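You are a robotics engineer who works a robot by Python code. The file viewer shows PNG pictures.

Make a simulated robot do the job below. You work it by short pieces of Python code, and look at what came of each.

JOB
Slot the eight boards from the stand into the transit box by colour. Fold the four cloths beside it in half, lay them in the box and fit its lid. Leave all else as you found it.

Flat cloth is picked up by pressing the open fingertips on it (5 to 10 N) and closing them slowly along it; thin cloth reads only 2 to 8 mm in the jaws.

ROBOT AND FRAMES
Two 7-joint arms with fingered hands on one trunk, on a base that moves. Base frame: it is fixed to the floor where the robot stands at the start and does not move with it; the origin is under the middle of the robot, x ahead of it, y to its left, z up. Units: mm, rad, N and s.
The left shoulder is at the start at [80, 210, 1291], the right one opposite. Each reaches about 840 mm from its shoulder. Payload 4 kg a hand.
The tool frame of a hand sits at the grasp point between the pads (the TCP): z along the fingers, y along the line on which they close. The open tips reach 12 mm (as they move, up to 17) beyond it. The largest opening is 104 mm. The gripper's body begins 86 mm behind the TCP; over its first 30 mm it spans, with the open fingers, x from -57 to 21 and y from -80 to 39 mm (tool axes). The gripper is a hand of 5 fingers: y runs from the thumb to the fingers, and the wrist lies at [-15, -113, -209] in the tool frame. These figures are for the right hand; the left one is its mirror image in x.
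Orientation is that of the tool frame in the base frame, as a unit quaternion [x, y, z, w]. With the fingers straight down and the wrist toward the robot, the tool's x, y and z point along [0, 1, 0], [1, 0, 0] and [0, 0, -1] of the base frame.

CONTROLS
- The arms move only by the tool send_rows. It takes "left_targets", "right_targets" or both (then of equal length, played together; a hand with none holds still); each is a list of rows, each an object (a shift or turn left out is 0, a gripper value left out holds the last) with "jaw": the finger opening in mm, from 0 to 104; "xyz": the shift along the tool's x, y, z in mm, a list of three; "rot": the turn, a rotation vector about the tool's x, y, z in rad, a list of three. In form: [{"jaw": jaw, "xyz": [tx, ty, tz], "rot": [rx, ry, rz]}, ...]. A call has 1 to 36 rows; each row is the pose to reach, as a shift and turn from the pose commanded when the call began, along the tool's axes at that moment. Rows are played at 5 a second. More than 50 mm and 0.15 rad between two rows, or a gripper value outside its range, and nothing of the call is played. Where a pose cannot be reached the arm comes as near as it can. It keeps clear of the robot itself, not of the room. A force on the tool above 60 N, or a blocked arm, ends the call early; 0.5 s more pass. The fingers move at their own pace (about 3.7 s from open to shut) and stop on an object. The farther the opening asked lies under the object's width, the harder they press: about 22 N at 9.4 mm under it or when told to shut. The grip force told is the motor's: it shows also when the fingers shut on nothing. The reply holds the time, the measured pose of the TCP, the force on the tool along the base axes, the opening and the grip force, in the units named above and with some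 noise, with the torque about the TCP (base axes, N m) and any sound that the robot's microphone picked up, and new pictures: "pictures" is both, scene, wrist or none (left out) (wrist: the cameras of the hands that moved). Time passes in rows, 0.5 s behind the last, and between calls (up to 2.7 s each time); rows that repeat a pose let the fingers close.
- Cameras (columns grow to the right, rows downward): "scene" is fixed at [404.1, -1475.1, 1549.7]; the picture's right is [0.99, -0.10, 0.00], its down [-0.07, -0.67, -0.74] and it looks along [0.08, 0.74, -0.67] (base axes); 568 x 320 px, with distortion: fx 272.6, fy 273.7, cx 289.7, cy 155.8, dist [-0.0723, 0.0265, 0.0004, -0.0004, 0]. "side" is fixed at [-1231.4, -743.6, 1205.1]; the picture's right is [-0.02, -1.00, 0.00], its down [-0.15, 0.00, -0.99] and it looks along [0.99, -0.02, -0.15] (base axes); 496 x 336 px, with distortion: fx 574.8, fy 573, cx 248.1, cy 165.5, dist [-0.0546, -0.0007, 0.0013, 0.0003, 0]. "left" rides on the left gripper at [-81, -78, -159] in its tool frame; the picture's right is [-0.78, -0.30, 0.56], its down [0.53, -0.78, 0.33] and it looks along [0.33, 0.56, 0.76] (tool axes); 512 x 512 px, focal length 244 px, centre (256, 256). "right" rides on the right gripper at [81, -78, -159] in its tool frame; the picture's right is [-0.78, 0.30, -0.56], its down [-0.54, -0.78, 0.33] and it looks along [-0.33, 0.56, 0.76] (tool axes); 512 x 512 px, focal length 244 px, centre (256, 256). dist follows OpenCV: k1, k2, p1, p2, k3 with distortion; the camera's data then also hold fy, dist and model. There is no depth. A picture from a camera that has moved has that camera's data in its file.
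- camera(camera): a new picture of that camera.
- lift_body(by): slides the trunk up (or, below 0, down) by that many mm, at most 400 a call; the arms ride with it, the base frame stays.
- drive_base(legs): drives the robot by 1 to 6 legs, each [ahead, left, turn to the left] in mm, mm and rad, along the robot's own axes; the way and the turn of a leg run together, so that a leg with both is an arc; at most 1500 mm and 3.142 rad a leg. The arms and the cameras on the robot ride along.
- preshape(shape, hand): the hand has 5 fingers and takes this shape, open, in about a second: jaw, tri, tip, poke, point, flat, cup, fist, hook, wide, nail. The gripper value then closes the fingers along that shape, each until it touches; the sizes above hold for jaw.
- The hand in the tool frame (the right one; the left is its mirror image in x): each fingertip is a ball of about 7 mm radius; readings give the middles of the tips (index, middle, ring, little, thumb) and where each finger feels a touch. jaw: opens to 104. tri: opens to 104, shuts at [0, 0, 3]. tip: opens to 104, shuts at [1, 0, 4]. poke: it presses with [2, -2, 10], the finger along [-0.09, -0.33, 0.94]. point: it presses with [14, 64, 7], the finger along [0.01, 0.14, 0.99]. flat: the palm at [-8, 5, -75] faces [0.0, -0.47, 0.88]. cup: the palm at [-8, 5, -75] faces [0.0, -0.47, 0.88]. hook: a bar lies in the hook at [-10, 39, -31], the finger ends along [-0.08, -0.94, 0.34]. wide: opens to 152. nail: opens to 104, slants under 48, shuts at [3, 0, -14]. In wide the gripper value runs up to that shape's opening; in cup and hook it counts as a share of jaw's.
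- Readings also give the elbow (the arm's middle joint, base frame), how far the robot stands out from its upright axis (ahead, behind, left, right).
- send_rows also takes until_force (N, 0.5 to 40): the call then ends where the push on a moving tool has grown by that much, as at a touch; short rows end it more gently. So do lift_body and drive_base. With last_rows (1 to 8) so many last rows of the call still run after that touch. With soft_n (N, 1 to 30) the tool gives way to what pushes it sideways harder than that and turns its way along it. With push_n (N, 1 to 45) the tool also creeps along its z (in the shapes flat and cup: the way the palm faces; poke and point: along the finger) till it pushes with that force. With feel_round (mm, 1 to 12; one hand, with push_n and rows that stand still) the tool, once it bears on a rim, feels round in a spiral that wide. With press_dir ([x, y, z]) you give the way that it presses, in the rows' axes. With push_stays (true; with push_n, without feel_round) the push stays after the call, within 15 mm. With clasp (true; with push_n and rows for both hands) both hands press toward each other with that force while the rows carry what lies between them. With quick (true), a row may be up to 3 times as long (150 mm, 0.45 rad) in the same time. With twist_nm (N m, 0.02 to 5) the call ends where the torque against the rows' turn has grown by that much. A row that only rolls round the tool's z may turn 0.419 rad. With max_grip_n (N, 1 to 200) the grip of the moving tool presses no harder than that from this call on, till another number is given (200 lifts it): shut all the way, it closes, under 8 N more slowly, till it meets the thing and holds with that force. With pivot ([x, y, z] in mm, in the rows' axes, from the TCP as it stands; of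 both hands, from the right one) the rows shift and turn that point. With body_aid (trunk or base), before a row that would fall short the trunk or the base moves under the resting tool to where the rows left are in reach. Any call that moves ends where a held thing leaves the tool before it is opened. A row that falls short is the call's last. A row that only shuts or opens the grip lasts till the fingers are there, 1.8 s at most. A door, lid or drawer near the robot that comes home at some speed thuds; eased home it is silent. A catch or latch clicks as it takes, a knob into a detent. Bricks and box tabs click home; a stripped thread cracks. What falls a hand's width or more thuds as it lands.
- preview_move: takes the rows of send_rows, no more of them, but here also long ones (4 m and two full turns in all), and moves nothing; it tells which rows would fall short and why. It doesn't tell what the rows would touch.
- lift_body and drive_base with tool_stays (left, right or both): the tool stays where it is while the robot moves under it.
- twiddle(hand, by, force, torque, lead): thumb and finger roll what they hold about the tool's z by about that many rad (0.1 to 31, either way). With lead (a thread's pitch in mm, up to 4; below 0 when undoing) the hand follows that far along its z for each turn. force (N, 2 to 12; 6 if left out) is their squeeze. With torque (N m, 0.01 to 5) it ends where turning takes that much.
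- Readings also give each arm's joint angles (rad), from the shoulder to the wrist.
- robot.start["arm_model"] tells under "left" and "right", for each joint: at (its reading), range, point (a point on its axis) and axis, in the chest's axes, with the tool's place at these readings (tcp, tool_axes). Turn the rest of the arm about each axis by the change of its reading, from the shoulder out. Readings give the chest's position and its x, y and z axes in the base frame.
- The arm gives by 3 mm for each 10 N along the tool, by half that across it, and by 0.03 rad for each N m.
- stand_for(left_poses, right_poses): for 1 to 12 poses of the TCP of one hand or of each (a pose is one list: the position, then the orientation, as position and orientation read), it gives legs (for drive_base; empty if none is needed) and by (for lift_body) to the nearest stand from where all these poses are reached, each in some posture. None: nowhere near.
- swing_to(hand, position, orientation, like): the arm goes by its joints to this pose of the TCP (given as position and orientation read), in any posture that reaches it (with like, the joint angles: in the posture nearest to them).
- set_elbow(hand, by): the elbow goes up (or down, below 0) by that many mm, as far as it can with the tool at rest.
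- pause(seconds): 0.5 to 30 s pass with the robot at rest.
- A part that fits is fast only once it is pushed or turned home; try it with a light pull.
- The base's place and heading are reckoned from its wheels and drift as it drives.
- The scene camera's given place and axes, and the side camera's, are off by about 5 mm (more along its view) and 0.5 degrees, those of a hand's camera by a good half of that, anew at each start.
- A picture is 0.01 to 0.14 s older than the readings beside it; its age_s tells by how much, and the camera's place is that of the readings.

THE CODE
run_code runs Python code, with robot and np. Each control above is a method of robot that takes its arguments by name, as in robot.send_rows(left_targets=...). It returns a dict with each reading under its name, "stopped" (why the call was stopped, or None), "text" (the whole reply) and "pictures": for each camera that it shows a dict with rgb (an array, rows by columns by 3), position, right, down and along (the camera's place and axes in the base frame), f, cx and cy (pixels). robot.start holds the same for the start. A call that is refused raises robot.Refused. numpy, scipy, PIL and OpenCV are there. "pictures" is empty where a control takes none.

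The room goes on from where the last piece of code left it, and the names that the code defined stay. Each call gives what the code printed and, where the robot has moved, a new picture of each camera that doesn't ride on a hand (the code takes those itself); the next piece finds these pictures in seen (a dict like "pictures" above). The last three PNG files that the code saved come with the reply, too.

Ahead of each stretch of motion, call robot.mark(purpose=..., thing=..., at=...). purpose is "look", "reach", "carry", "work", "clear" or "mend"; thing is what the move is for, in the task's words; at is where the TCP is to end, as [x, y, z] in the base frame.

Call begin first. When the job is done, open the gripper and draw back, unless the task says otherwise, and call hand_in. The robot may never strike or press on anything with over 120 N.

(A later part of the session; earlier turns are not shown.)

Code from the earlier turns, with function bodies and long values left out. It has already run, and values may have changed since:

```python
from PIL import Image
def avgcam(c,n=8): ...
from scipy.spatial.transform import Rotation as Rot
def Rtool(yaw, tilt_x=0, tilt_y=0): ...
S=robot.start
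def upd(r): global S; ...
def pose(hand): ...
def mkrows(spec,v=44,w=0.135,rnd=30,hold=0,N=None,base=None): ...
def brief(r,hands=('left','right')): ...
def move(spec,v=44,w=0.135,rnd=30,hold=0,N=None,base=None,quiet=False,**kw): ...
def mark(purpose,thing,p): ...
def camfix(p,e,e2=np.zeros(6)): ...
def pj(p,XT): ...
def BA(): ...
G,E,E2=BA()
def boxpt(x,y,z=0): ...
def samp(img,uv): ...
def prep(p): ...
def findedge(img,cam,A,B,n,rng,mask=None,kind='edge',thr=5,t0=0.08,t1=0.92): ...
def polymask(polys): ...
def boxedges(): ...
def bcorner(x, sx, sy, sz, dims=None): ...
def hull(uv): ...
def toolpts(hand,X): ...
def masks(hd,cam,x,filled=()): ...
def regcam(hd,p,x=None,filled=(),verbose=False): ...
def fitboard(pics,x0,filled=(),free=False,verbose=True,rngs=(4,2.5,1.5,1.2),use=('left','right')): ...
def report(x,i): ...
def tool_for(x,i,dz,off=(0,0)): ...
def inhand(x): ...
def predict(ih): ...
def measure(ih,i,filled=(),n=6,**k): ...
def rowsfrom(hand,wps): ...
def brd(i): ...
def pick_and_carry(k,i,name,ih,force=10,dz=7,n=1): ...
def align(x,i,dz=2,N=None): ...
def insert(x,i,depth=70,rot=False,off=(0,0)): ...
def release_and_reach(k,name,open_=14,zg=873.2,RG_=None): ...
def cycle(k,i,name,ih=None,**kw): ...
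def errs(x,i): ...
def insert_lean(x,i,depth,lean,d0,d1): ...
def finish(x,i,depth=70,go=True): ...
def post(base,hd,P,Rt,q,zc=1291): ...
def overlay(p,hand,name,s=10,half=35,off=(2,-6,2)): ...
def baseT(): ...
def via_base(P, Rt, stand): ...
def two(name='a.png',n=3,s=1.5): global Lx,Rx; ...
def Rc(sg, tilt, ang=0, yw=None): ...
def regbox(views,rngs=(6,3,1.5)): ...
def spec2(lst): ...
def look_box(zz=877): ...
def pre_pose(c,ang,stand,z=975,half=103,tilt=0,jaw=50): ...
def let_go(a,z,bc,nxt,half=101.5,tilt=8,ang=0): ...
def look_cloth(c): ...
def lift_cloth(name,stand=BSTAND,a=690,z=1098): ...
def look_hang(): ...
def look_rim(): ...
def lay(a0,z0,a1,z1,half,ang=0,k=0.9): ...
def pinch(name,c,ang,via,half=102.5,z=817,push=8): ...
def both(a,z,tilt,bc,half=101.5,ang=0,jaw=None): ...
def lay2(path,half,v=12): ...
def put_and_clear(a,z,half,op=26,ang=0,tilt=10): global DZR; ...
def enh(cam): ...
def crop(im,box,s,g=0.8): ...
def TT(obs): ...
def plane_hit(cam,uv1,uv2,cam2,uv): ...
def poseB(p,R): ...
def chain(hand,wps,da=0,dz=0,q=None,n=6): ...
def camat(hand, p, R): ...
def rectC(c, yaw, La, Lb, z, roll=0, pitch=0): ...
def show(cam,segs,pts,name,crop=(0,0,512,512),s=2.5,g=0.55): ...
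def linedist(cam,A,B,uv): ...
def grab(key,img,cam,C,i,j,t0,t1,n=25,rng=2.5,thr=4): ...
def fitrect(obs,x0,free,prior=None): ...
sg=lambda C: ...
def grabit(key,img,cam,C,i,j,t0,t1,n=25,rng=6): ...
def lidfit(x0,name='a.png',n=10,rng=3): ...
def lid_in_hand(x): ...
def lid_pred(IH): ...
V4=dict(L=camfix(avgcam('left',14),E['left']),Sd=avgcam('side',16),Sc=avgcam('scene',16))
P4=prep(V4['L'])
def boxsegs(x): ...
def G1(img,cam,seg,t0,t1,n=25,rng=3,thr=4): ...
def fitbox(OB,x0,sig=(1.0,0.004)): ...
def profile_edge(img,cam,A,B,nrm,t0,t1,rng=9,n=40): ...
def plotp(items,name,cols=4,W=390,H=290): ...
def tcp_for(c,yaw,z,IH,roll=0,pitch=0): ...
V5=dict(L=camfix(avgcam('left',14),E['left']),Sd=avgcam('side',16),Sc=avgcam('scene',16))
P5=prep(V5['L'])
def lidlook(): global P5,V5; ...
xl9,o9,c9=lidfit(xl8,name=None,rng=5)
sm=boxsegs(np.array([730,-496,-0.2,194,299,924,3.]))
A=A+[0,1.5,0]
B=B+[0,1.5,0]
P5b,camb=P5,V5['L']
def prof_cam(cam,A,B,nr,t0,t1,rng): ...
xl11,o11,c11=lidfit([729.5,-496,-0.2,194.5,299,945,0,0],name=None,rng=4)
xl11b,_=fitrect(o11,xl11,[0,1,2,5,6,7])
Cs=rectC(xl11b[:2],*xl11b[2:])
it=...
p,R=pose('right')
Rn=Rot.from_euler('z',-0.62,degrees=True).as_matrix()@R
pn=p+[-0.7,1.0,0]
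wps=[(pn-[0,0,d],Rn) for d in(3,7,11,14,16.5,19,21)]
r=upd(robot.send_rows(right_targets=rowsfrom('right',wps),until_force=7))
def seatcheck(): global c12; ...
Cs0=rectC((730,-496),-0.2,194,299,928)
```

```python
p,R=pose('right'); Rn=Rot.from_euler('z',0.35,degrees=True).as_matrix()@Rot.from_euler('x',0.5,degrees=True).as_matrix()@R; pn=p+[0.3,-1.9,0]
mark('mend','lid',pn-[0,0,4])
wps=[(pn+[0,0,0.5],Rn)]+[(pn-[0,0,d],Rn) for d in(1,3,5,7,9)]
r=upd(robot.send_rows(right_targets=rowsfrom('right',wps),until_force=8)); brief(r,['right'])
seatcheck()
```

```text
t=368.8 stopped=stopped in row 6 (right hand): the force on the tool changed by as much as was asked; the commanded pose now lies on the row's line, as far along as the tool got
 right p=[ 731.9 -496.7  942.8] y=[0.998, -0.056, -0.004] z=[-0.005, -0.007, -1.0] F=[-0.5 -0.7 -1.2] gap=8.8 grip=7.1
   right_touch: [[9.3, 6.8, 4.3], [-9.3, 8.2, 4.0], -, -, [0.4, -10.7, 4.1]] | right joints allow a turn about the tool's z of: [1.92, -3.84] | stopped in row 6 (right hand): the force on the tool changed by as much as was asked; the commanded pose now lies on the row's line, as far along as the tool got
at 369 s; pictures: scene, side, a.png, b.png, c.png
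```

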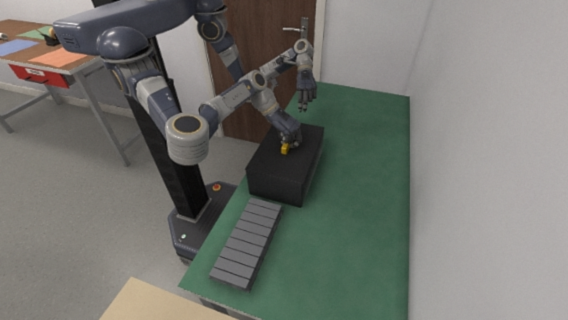

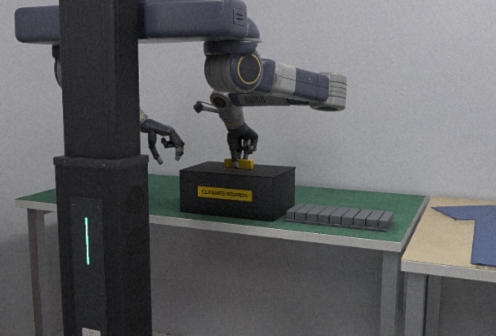

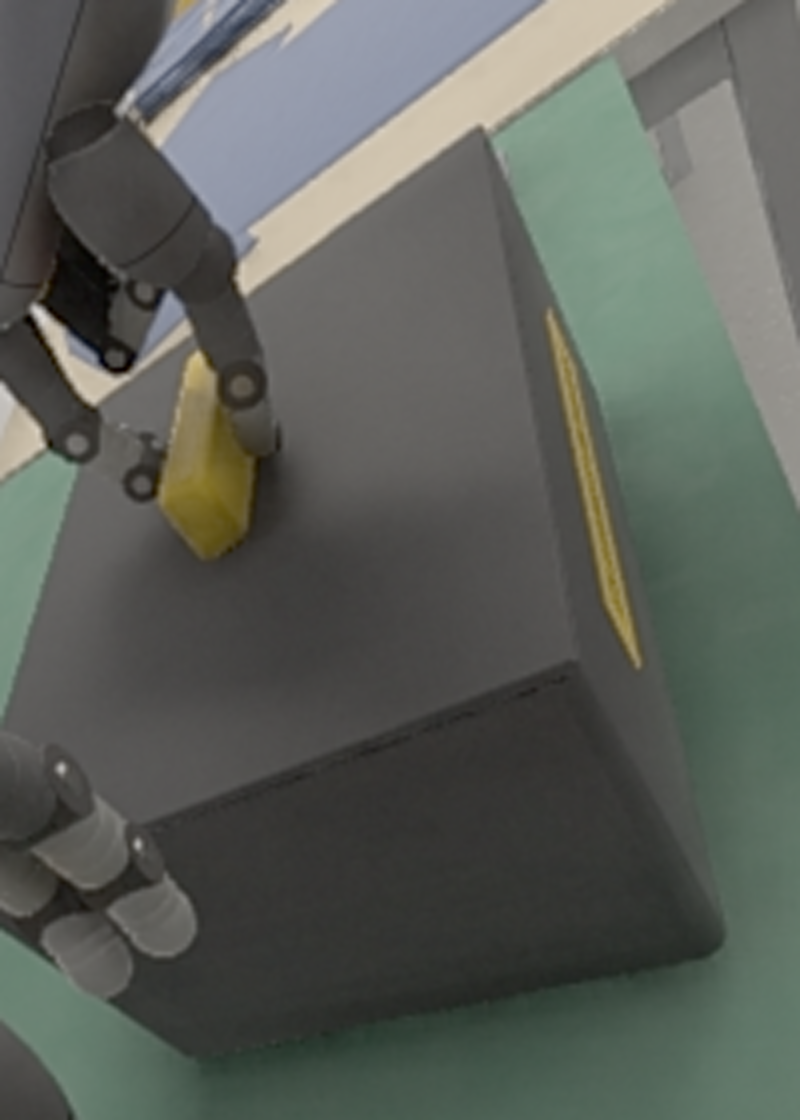

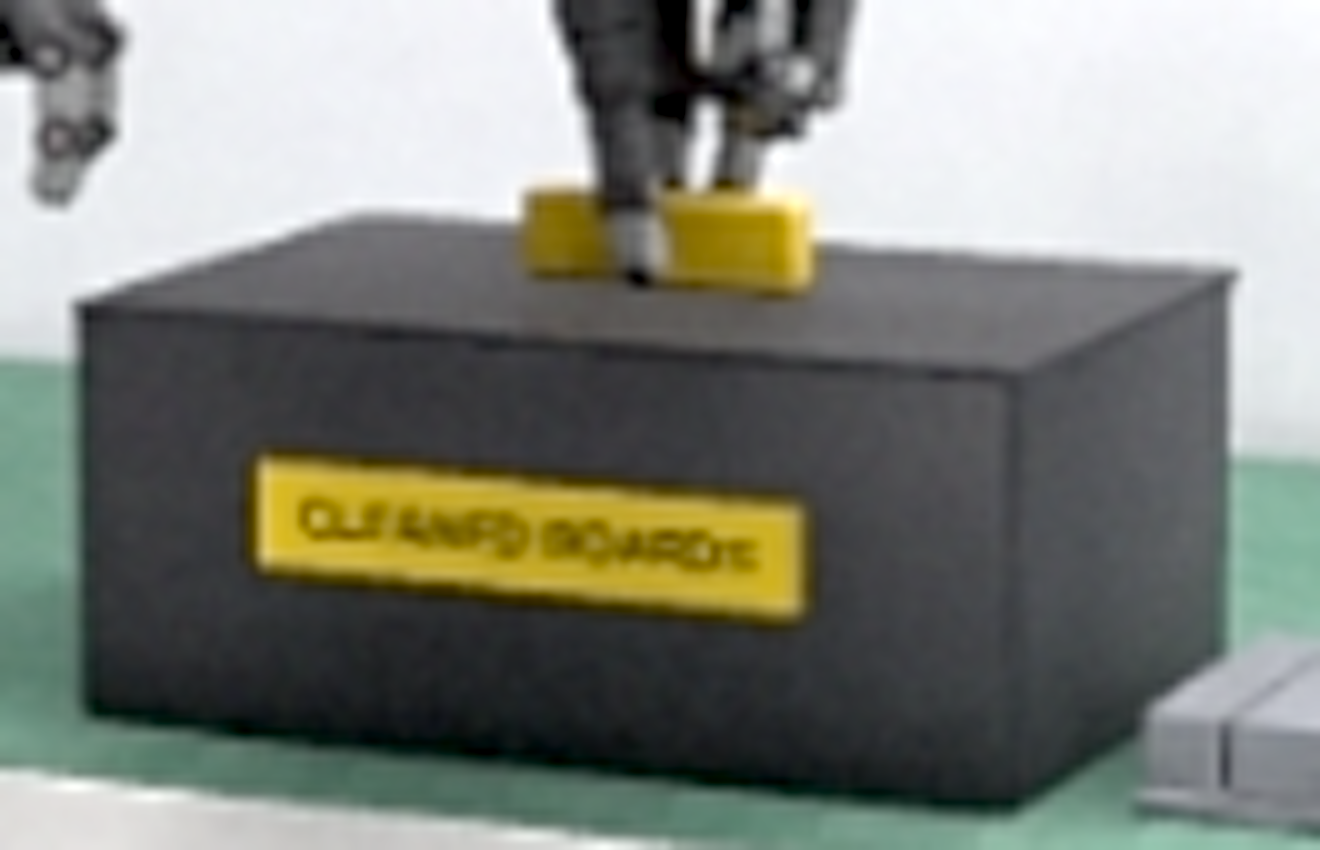

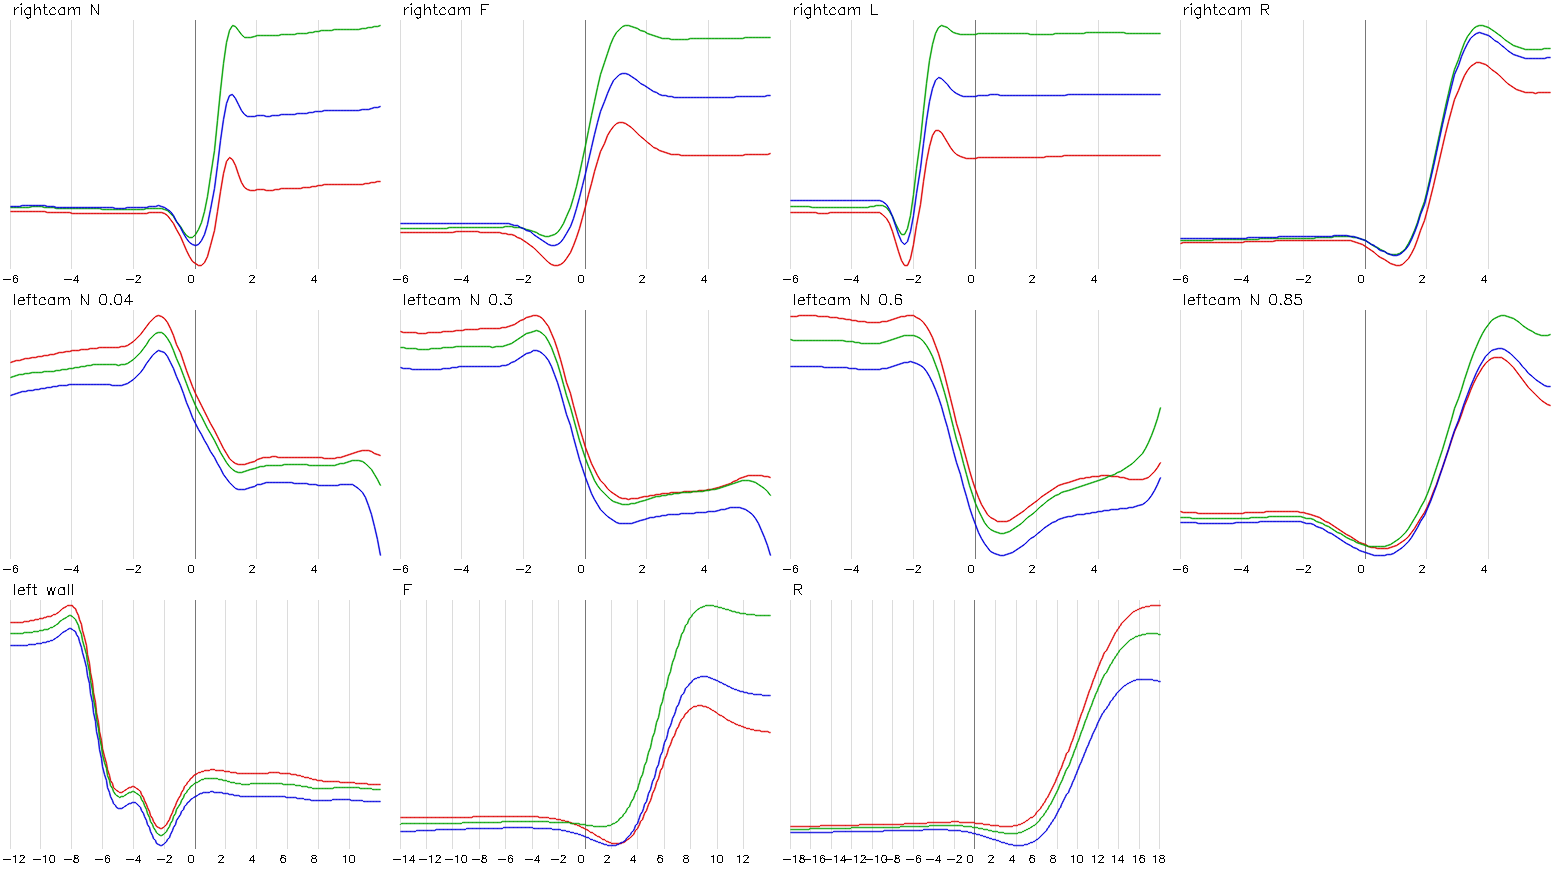

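```python
p,R=pose('right'); mark('work','lid',p-[0,0,3])
r=upd(robot.send_rows(right_targets=[{}]*11,push_n=42)); brief(r,['right']); print([l for l in S['text'].split('\n') if not l.startswith('left')][3:12], S['text'].split('\n')[-2:])
seatcheck()
```

```text
t=371.1 stopped=None
 right p=[ 732.5 -495.6  940.9] y=[0.998, -0.058, 0.002] z=[0.002, 0.003, -1.0] F=[-1.7 -4.  38.2] gap=11.6 grip=7.5
   right_touch: [[6.7, 10.4, 7.1], [-9.0, 6.8, 3.2], -, -, [1.1, -17.7, 9.9]] | right joints allow a turn about the tool's z of: [1.745, -3.84]
['right_contact_force: [-3.2, -3.0, 38.2]', 'right_mean force: [-2.84, -2.45, 31.88]', 'right_torque: [0.41, 0.27, 0.09]', 'right_finger_gap: 11.6', 'right_grasp_force: 7.5', 'right_shape: tri', 'right_fingertips: [[8.5, 11.2, 4.4], [-9.6, 12.8, 3.2], [-25.5, -3.7, -65.4], [-37.1, -5.3, -70.0], [-2.2, -17.2, 3.4]]', 'right_touch: [[6.7, 10.4, 7.1], [-9.0, 6.8, 3.2], -, -, [1.1, -17.7, 9.9]]', 'right_joint angles: [0.459, 1.363, -1.686, 1.848, 0.693, -1.459, 1.515]'] ['chest position: [51.4, -508.9, 1220.0]', 'chest axes: [[0.9113, -0.4117, 0.0015], [0.4117, 0.9113, 0.0001], [-0.0014, 0.0005, 1.0]]']
at 371 s; pictures: scene, side, a.png, b.png, c.png
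```

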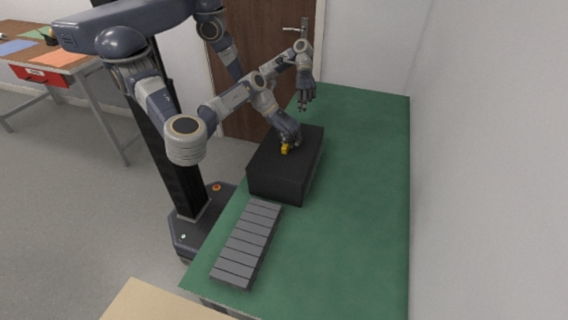

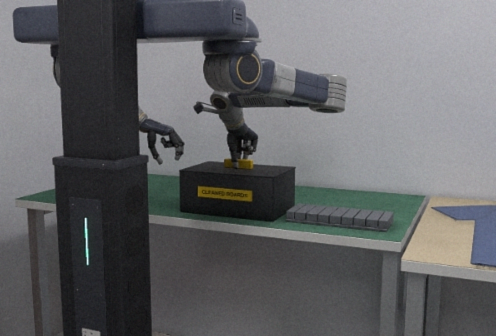

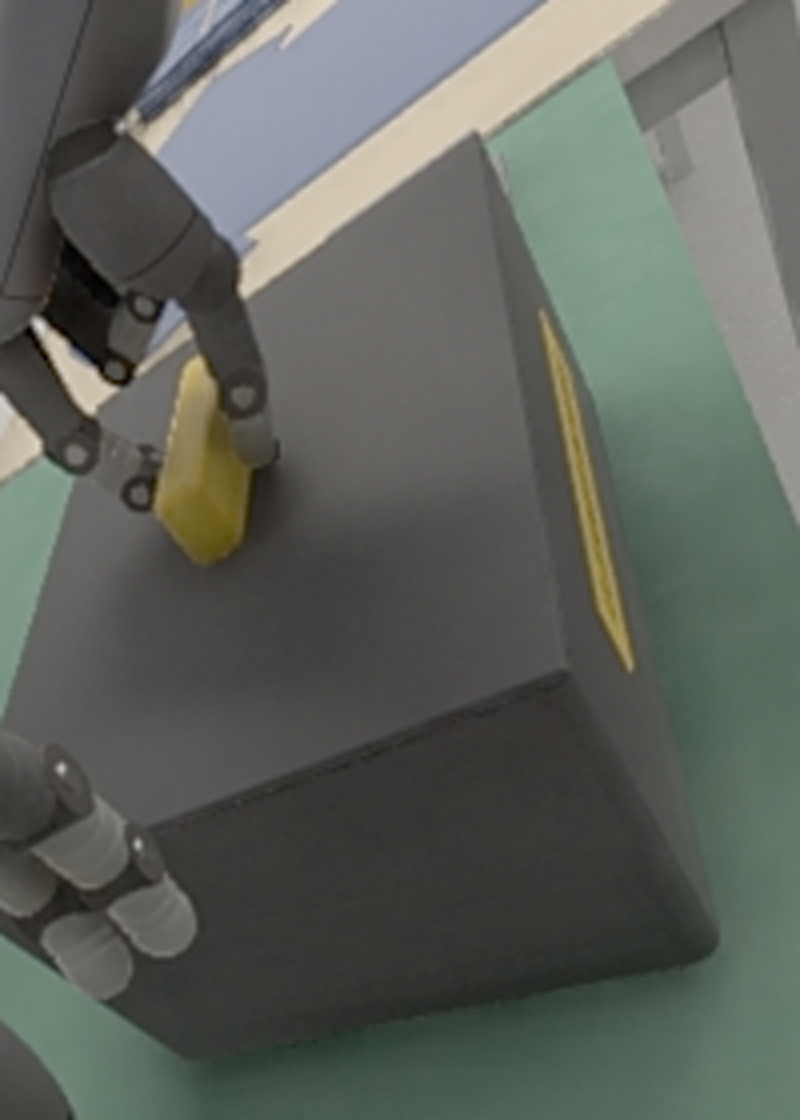

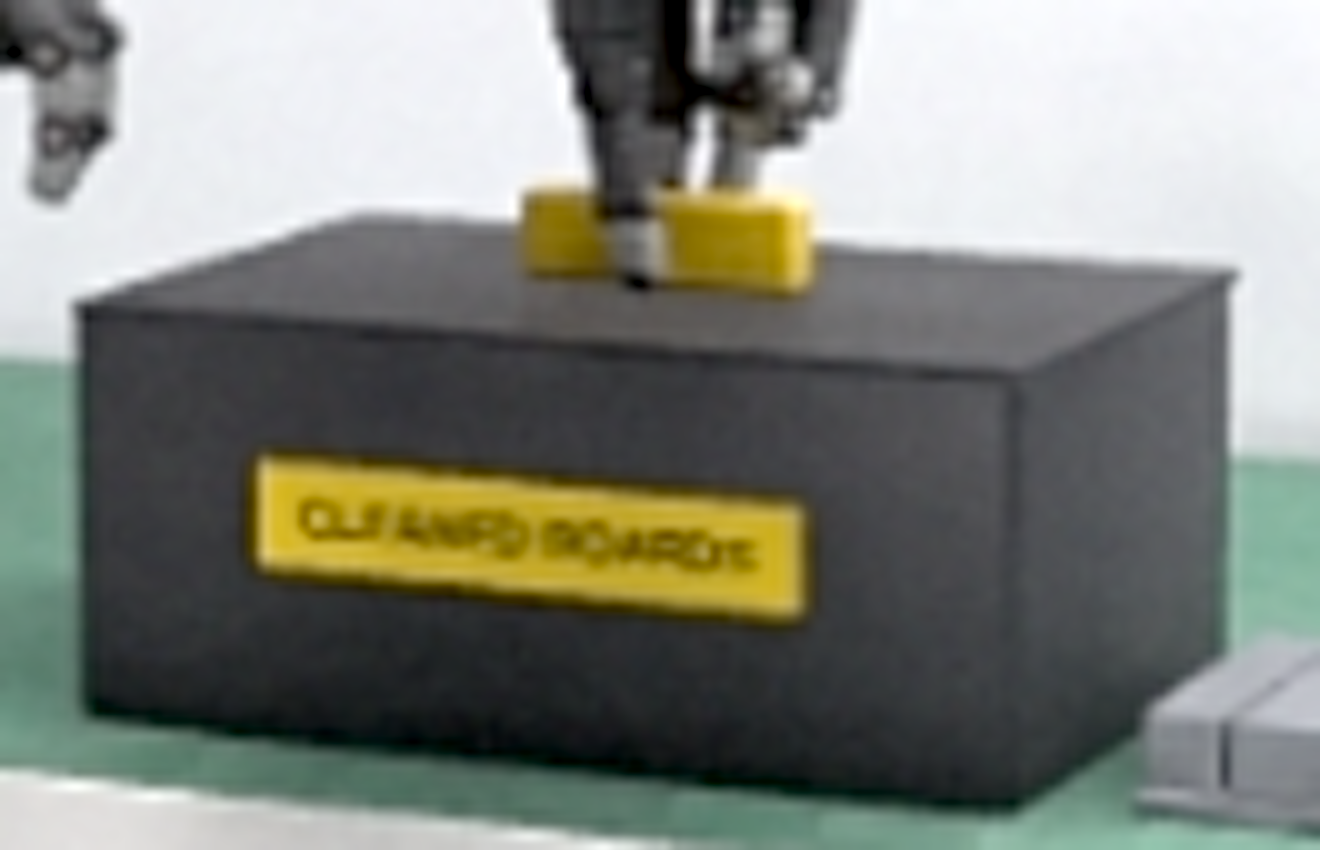

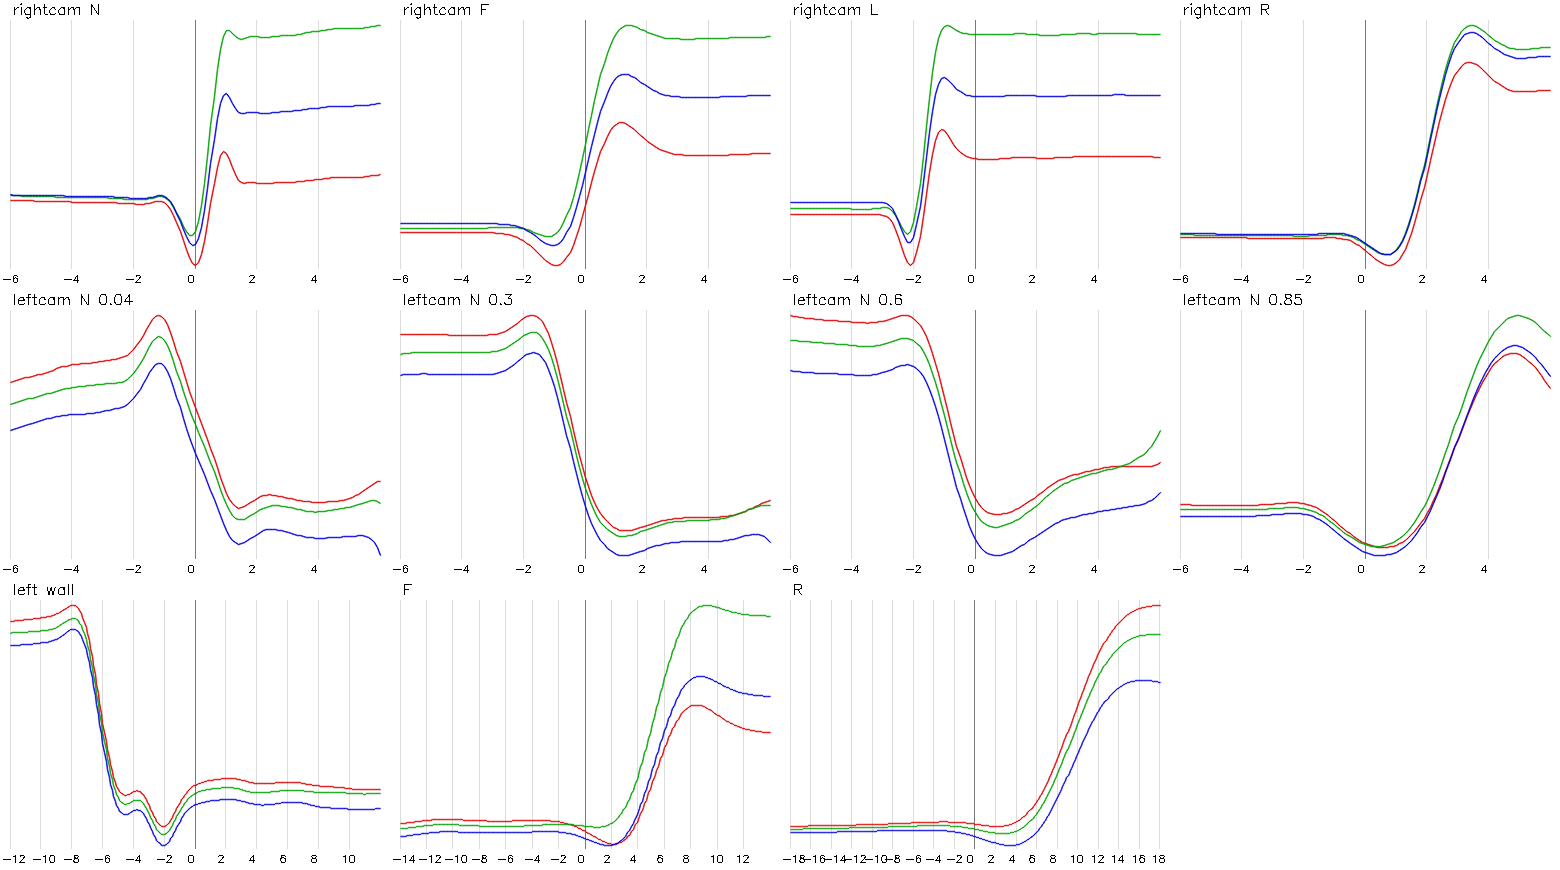

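```python
p,R=pose('right'); mark('work','lid',p+[0,0,3])
r=upd(robot.send_rows(right_targets=rowsfrom('right',[(p+[0,0,d],R) for d in(7,14,19,22.5,24.5,24.5,24.5)]))); brief(r,['right']); print([l for l in S['text'].split('\n') if 'right_mean' in l or 'sound' in l or 'heard' in l])
seatcheck()
```

```text
t=372.8 stopped=None
 right p=[ 732.1 -495.9  945.9] y=[0.998, -0.056, -0.004] z=[-0.005, -0.007, -1.0] F=[-0.5 -0.8 -4.4] gap=10.2 grip=6.7
   right_touch: [[9.1, 7.4, 5.3], [-9.2, 7.9, 4.1], -, -, [1.2, -11.4, 2.7]] | right joints allow a turn about the tool's z of: [1.92, -3.84]
['right_mean force: [-0.88, -0.4, -4.17]']
at 373 s; pictures: scene, side, a.png, b.png, c.png
```

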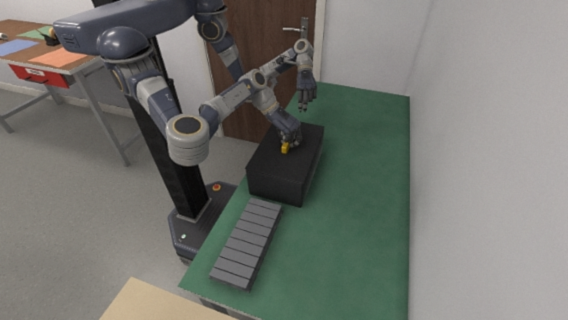

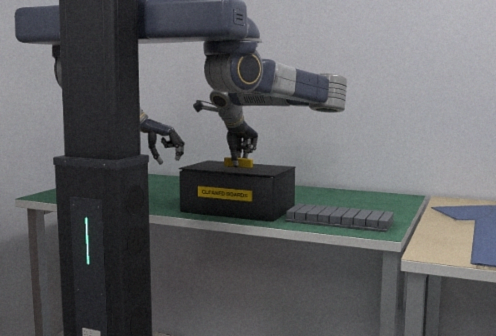

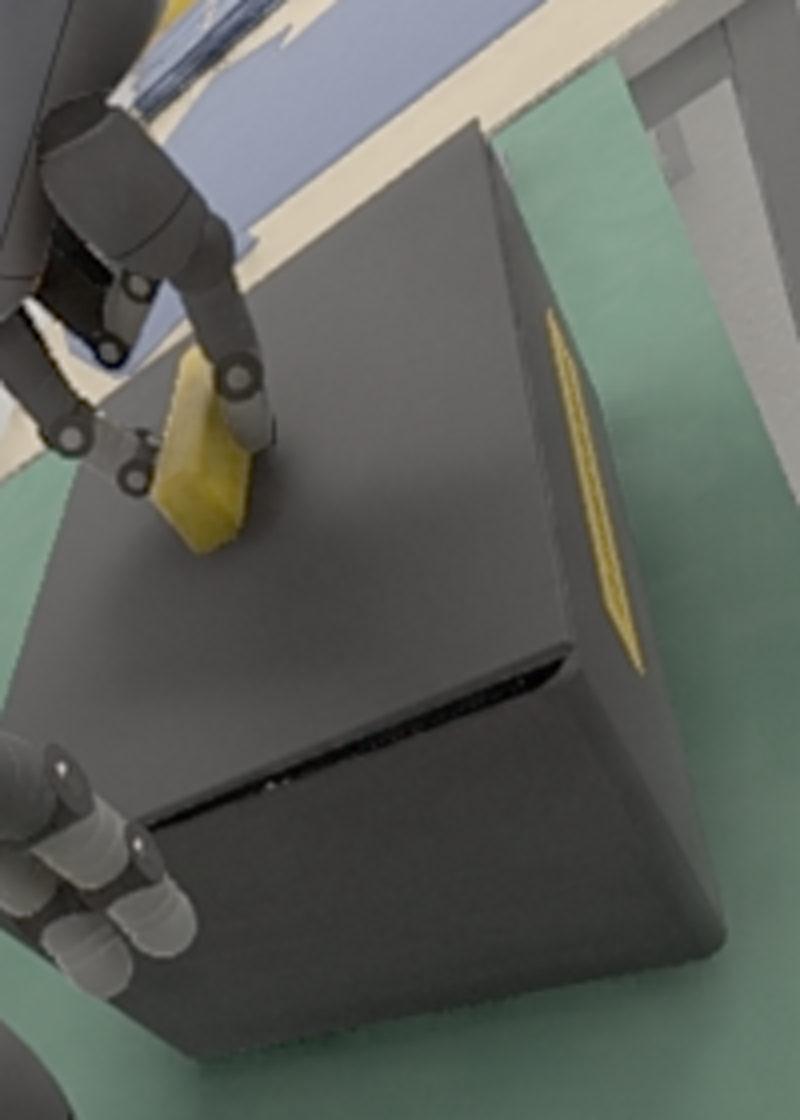

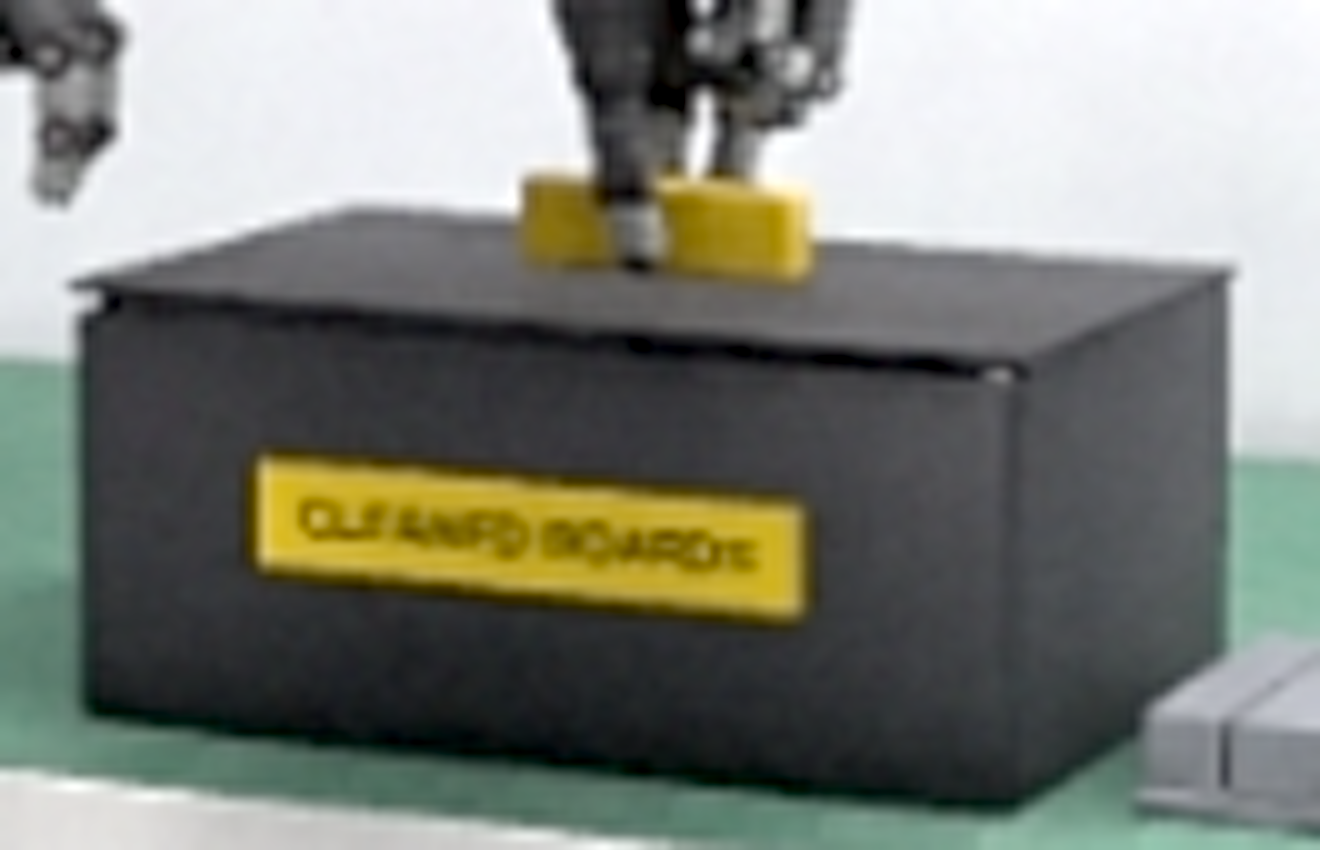

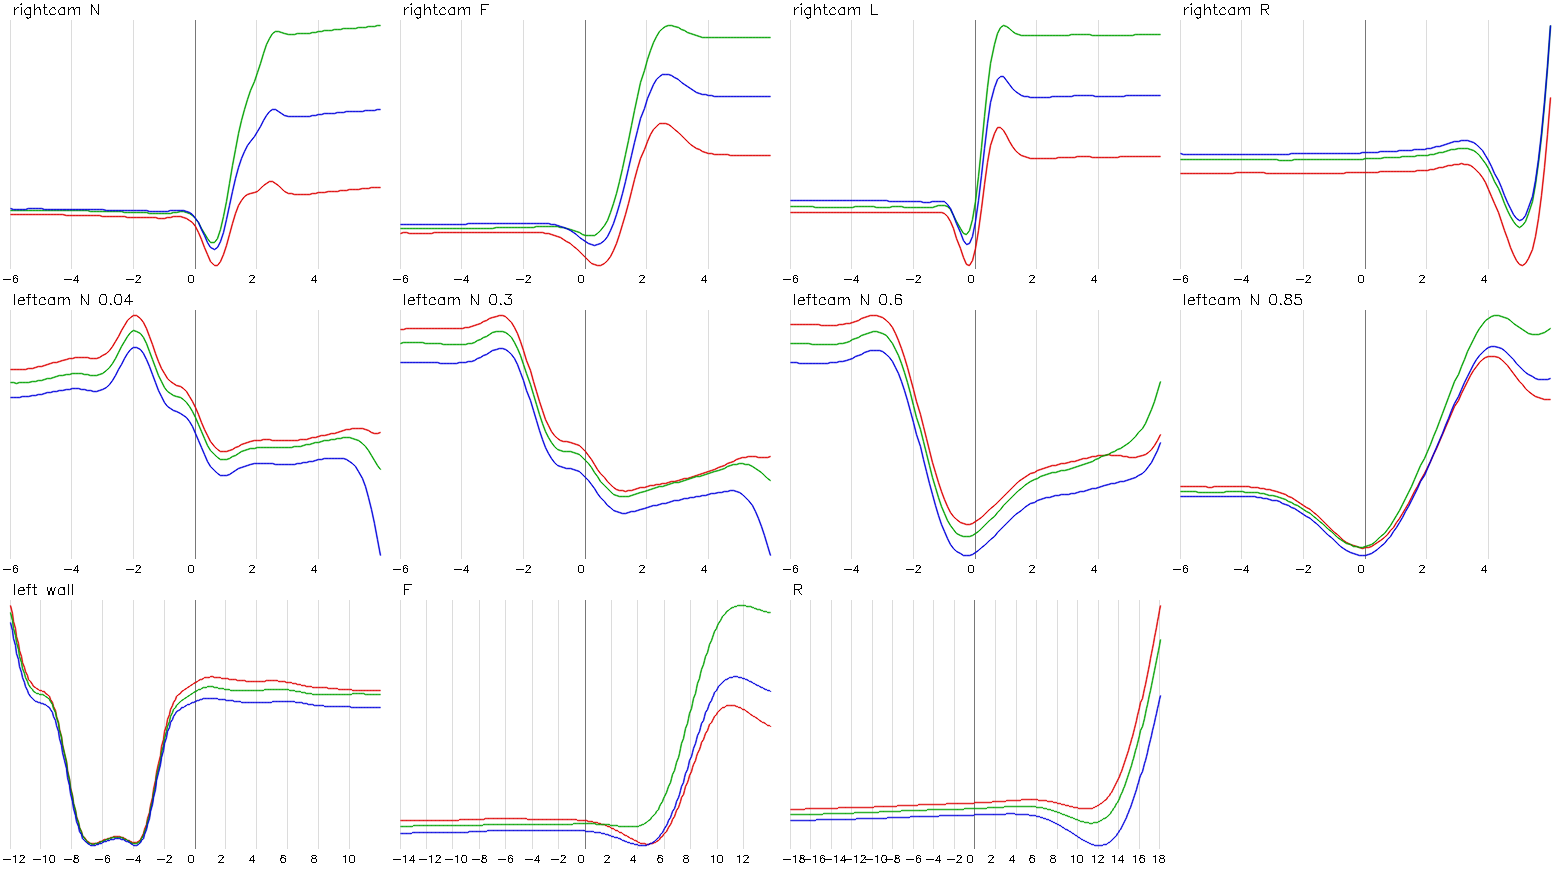

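```python
p,R=pose('right'); pn=p+[0.5,0.4,0]; mark('work','lid',pn-[0,0,4.5])
r=upd(robot.send_rows(right_targets=rowsfrom('right',[(pn-[0,0,d],R) for d in(2,5,9,14,19,19)]))); brief(r,['right']); print([l for l in S['text'].split('\n') if 'right_mean' in l or 'sound' in l or 'heard' in l])
seatcheck()
```

```text
t=374.2 stopped=None
 right p=[ 732.9 -495.1  941.1] y=[0.998, -0.056, -0.002] z=[-0.002, 0.001, -1.0] F=[-3.9 -2.4 29.3] gap=11.1 grip=7.4
   right_touch: [[6.8, 8.5, 7.1], [-9.2, 6.7, 4.0], -, -, [0.2, -17.2, 8.8]] | right joints allow a turn about the tool's z of: [1.745, -3.84]
[]
at 374 s; pictures: scene, side, a.png, b.png, c.png
```

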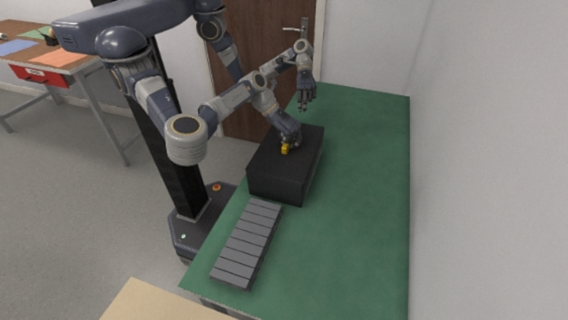

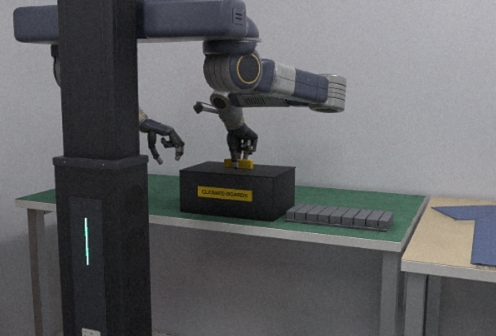

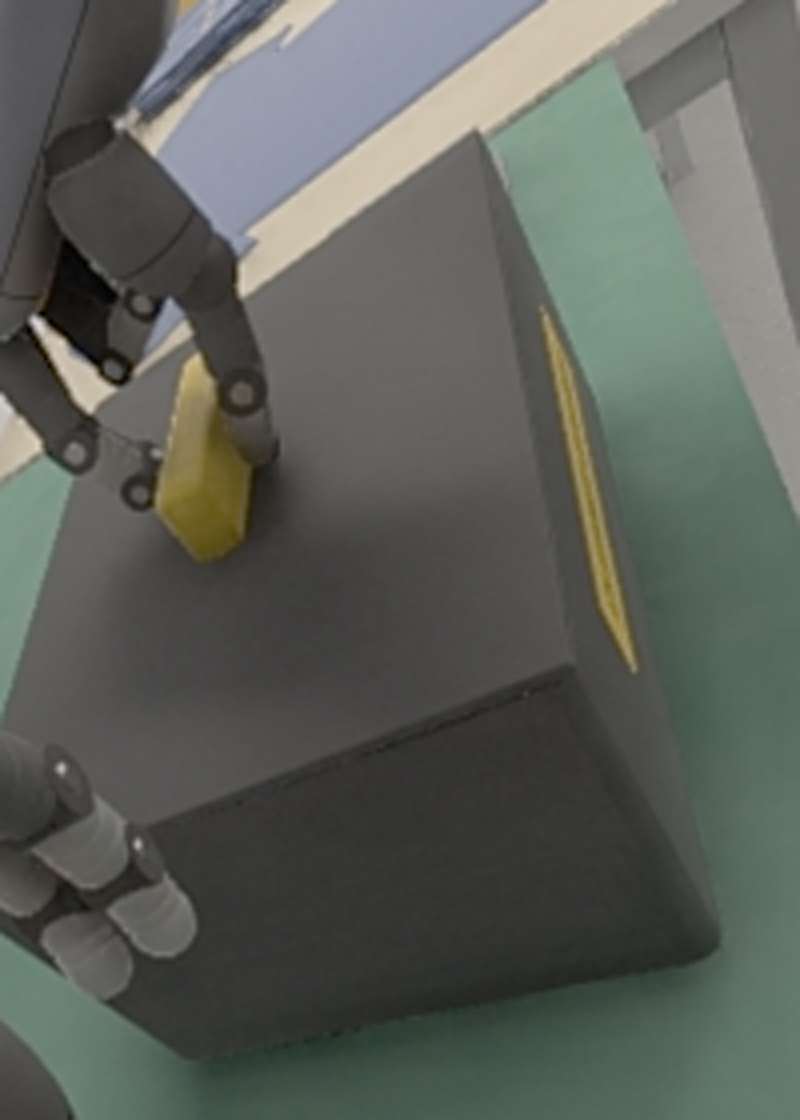

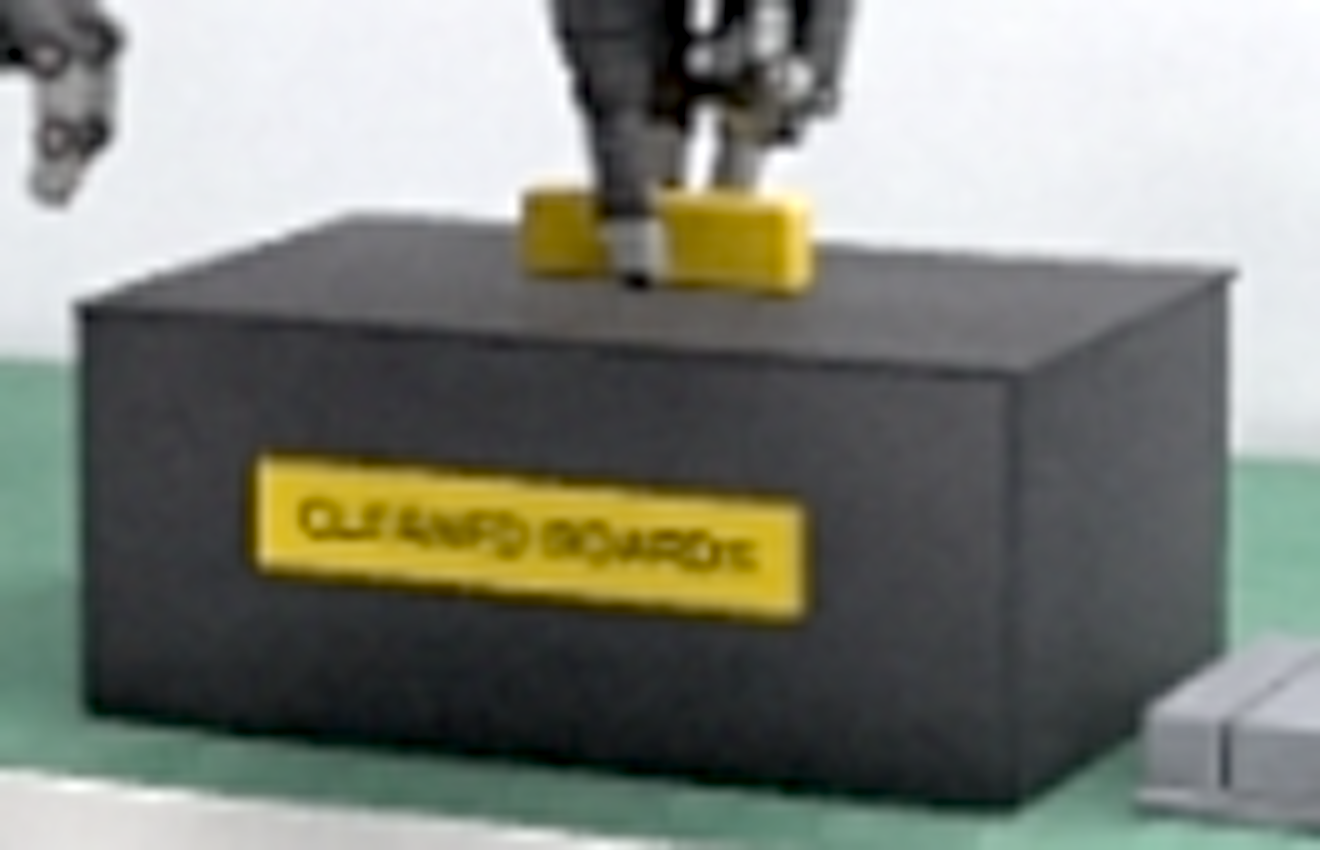

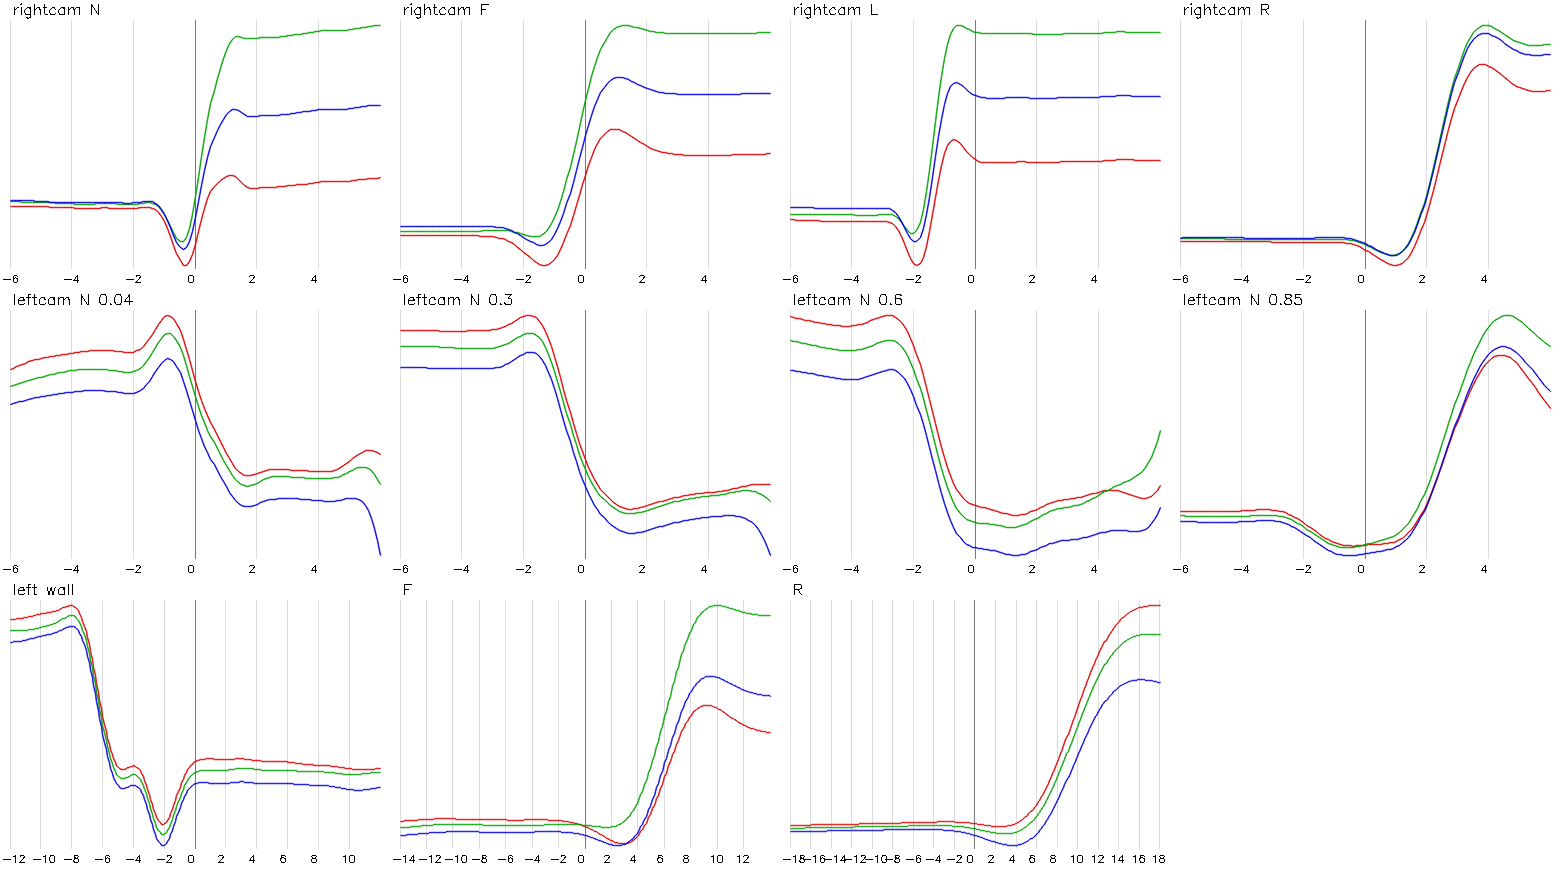

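```python
p,R=pose('right'); end=np.array([690,-560,1060.]); mark('clear','lid',end)
wps=[(p+[0,0,7],R),(p+[0,0,13.5],R),(p+[0,0,13.5],R,38),(p+[0,0,13.5],R,38)]
r=upd(robot.send_rows(right_targets=rowsfrom('right',wps))); brief(r,['right'])
if S['right_finger_gap']>28:
    p,R=pose('right')
    spec={'right':[(p+[0,0,55],R,50),(end,Rtool(0,-8),70)]}
    t=robot.preview_move(**mkrows(spec,v=28,rnd=[20,0]))['text']; print(t.split('\n')[0])
    r=move(spec,v=28,rnd=[20,0]); print([l for l in S['text'].split('\n') if 'sound' in l or 'heard' in l])
seatcheck(); two('c.png',6)
Sc=avgcam('scene',12); Sd=avgcam('side',12)
Image.fromarray(crop(Sc['rgb'],(190,70,420,310),5,0.7)).save('a.png')
Image.fromarray(crop(Sd['rgb'],(160,130,410,250),6,0.7)).save('b.png')
```

```text
t=376.2 stopped=None
 right p=[ 731.9 -495.2  940.9] y=[0.998, -0.056, -0.003] z=[-0.003, -0.005, -1.0] F=[-0.9  1.3  1.2] gap=42.2 grip=7.5
   right_touch: [[11.9, 30.4, 12.4], -, -, -, [3.5, -32.9, 12.1]] | right joints allow a turn about the tool's z of: [1.92, -3.84]
every row is in reach
t=378.2 stopped=None
 right p=[ 690.9 -560.7 1059.1] y=[0.991, -0.001, 0.135] z=[0.135, -0.002, -0.991] F=[-2.3 -0.3 -0.7] gap=69.0 grip=0.1
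   right joints allow a turn about the tool's z of: [1.571, -4.189]
[]
at 378 s; pictures: scene, side, c.png, a.png, b.png
```

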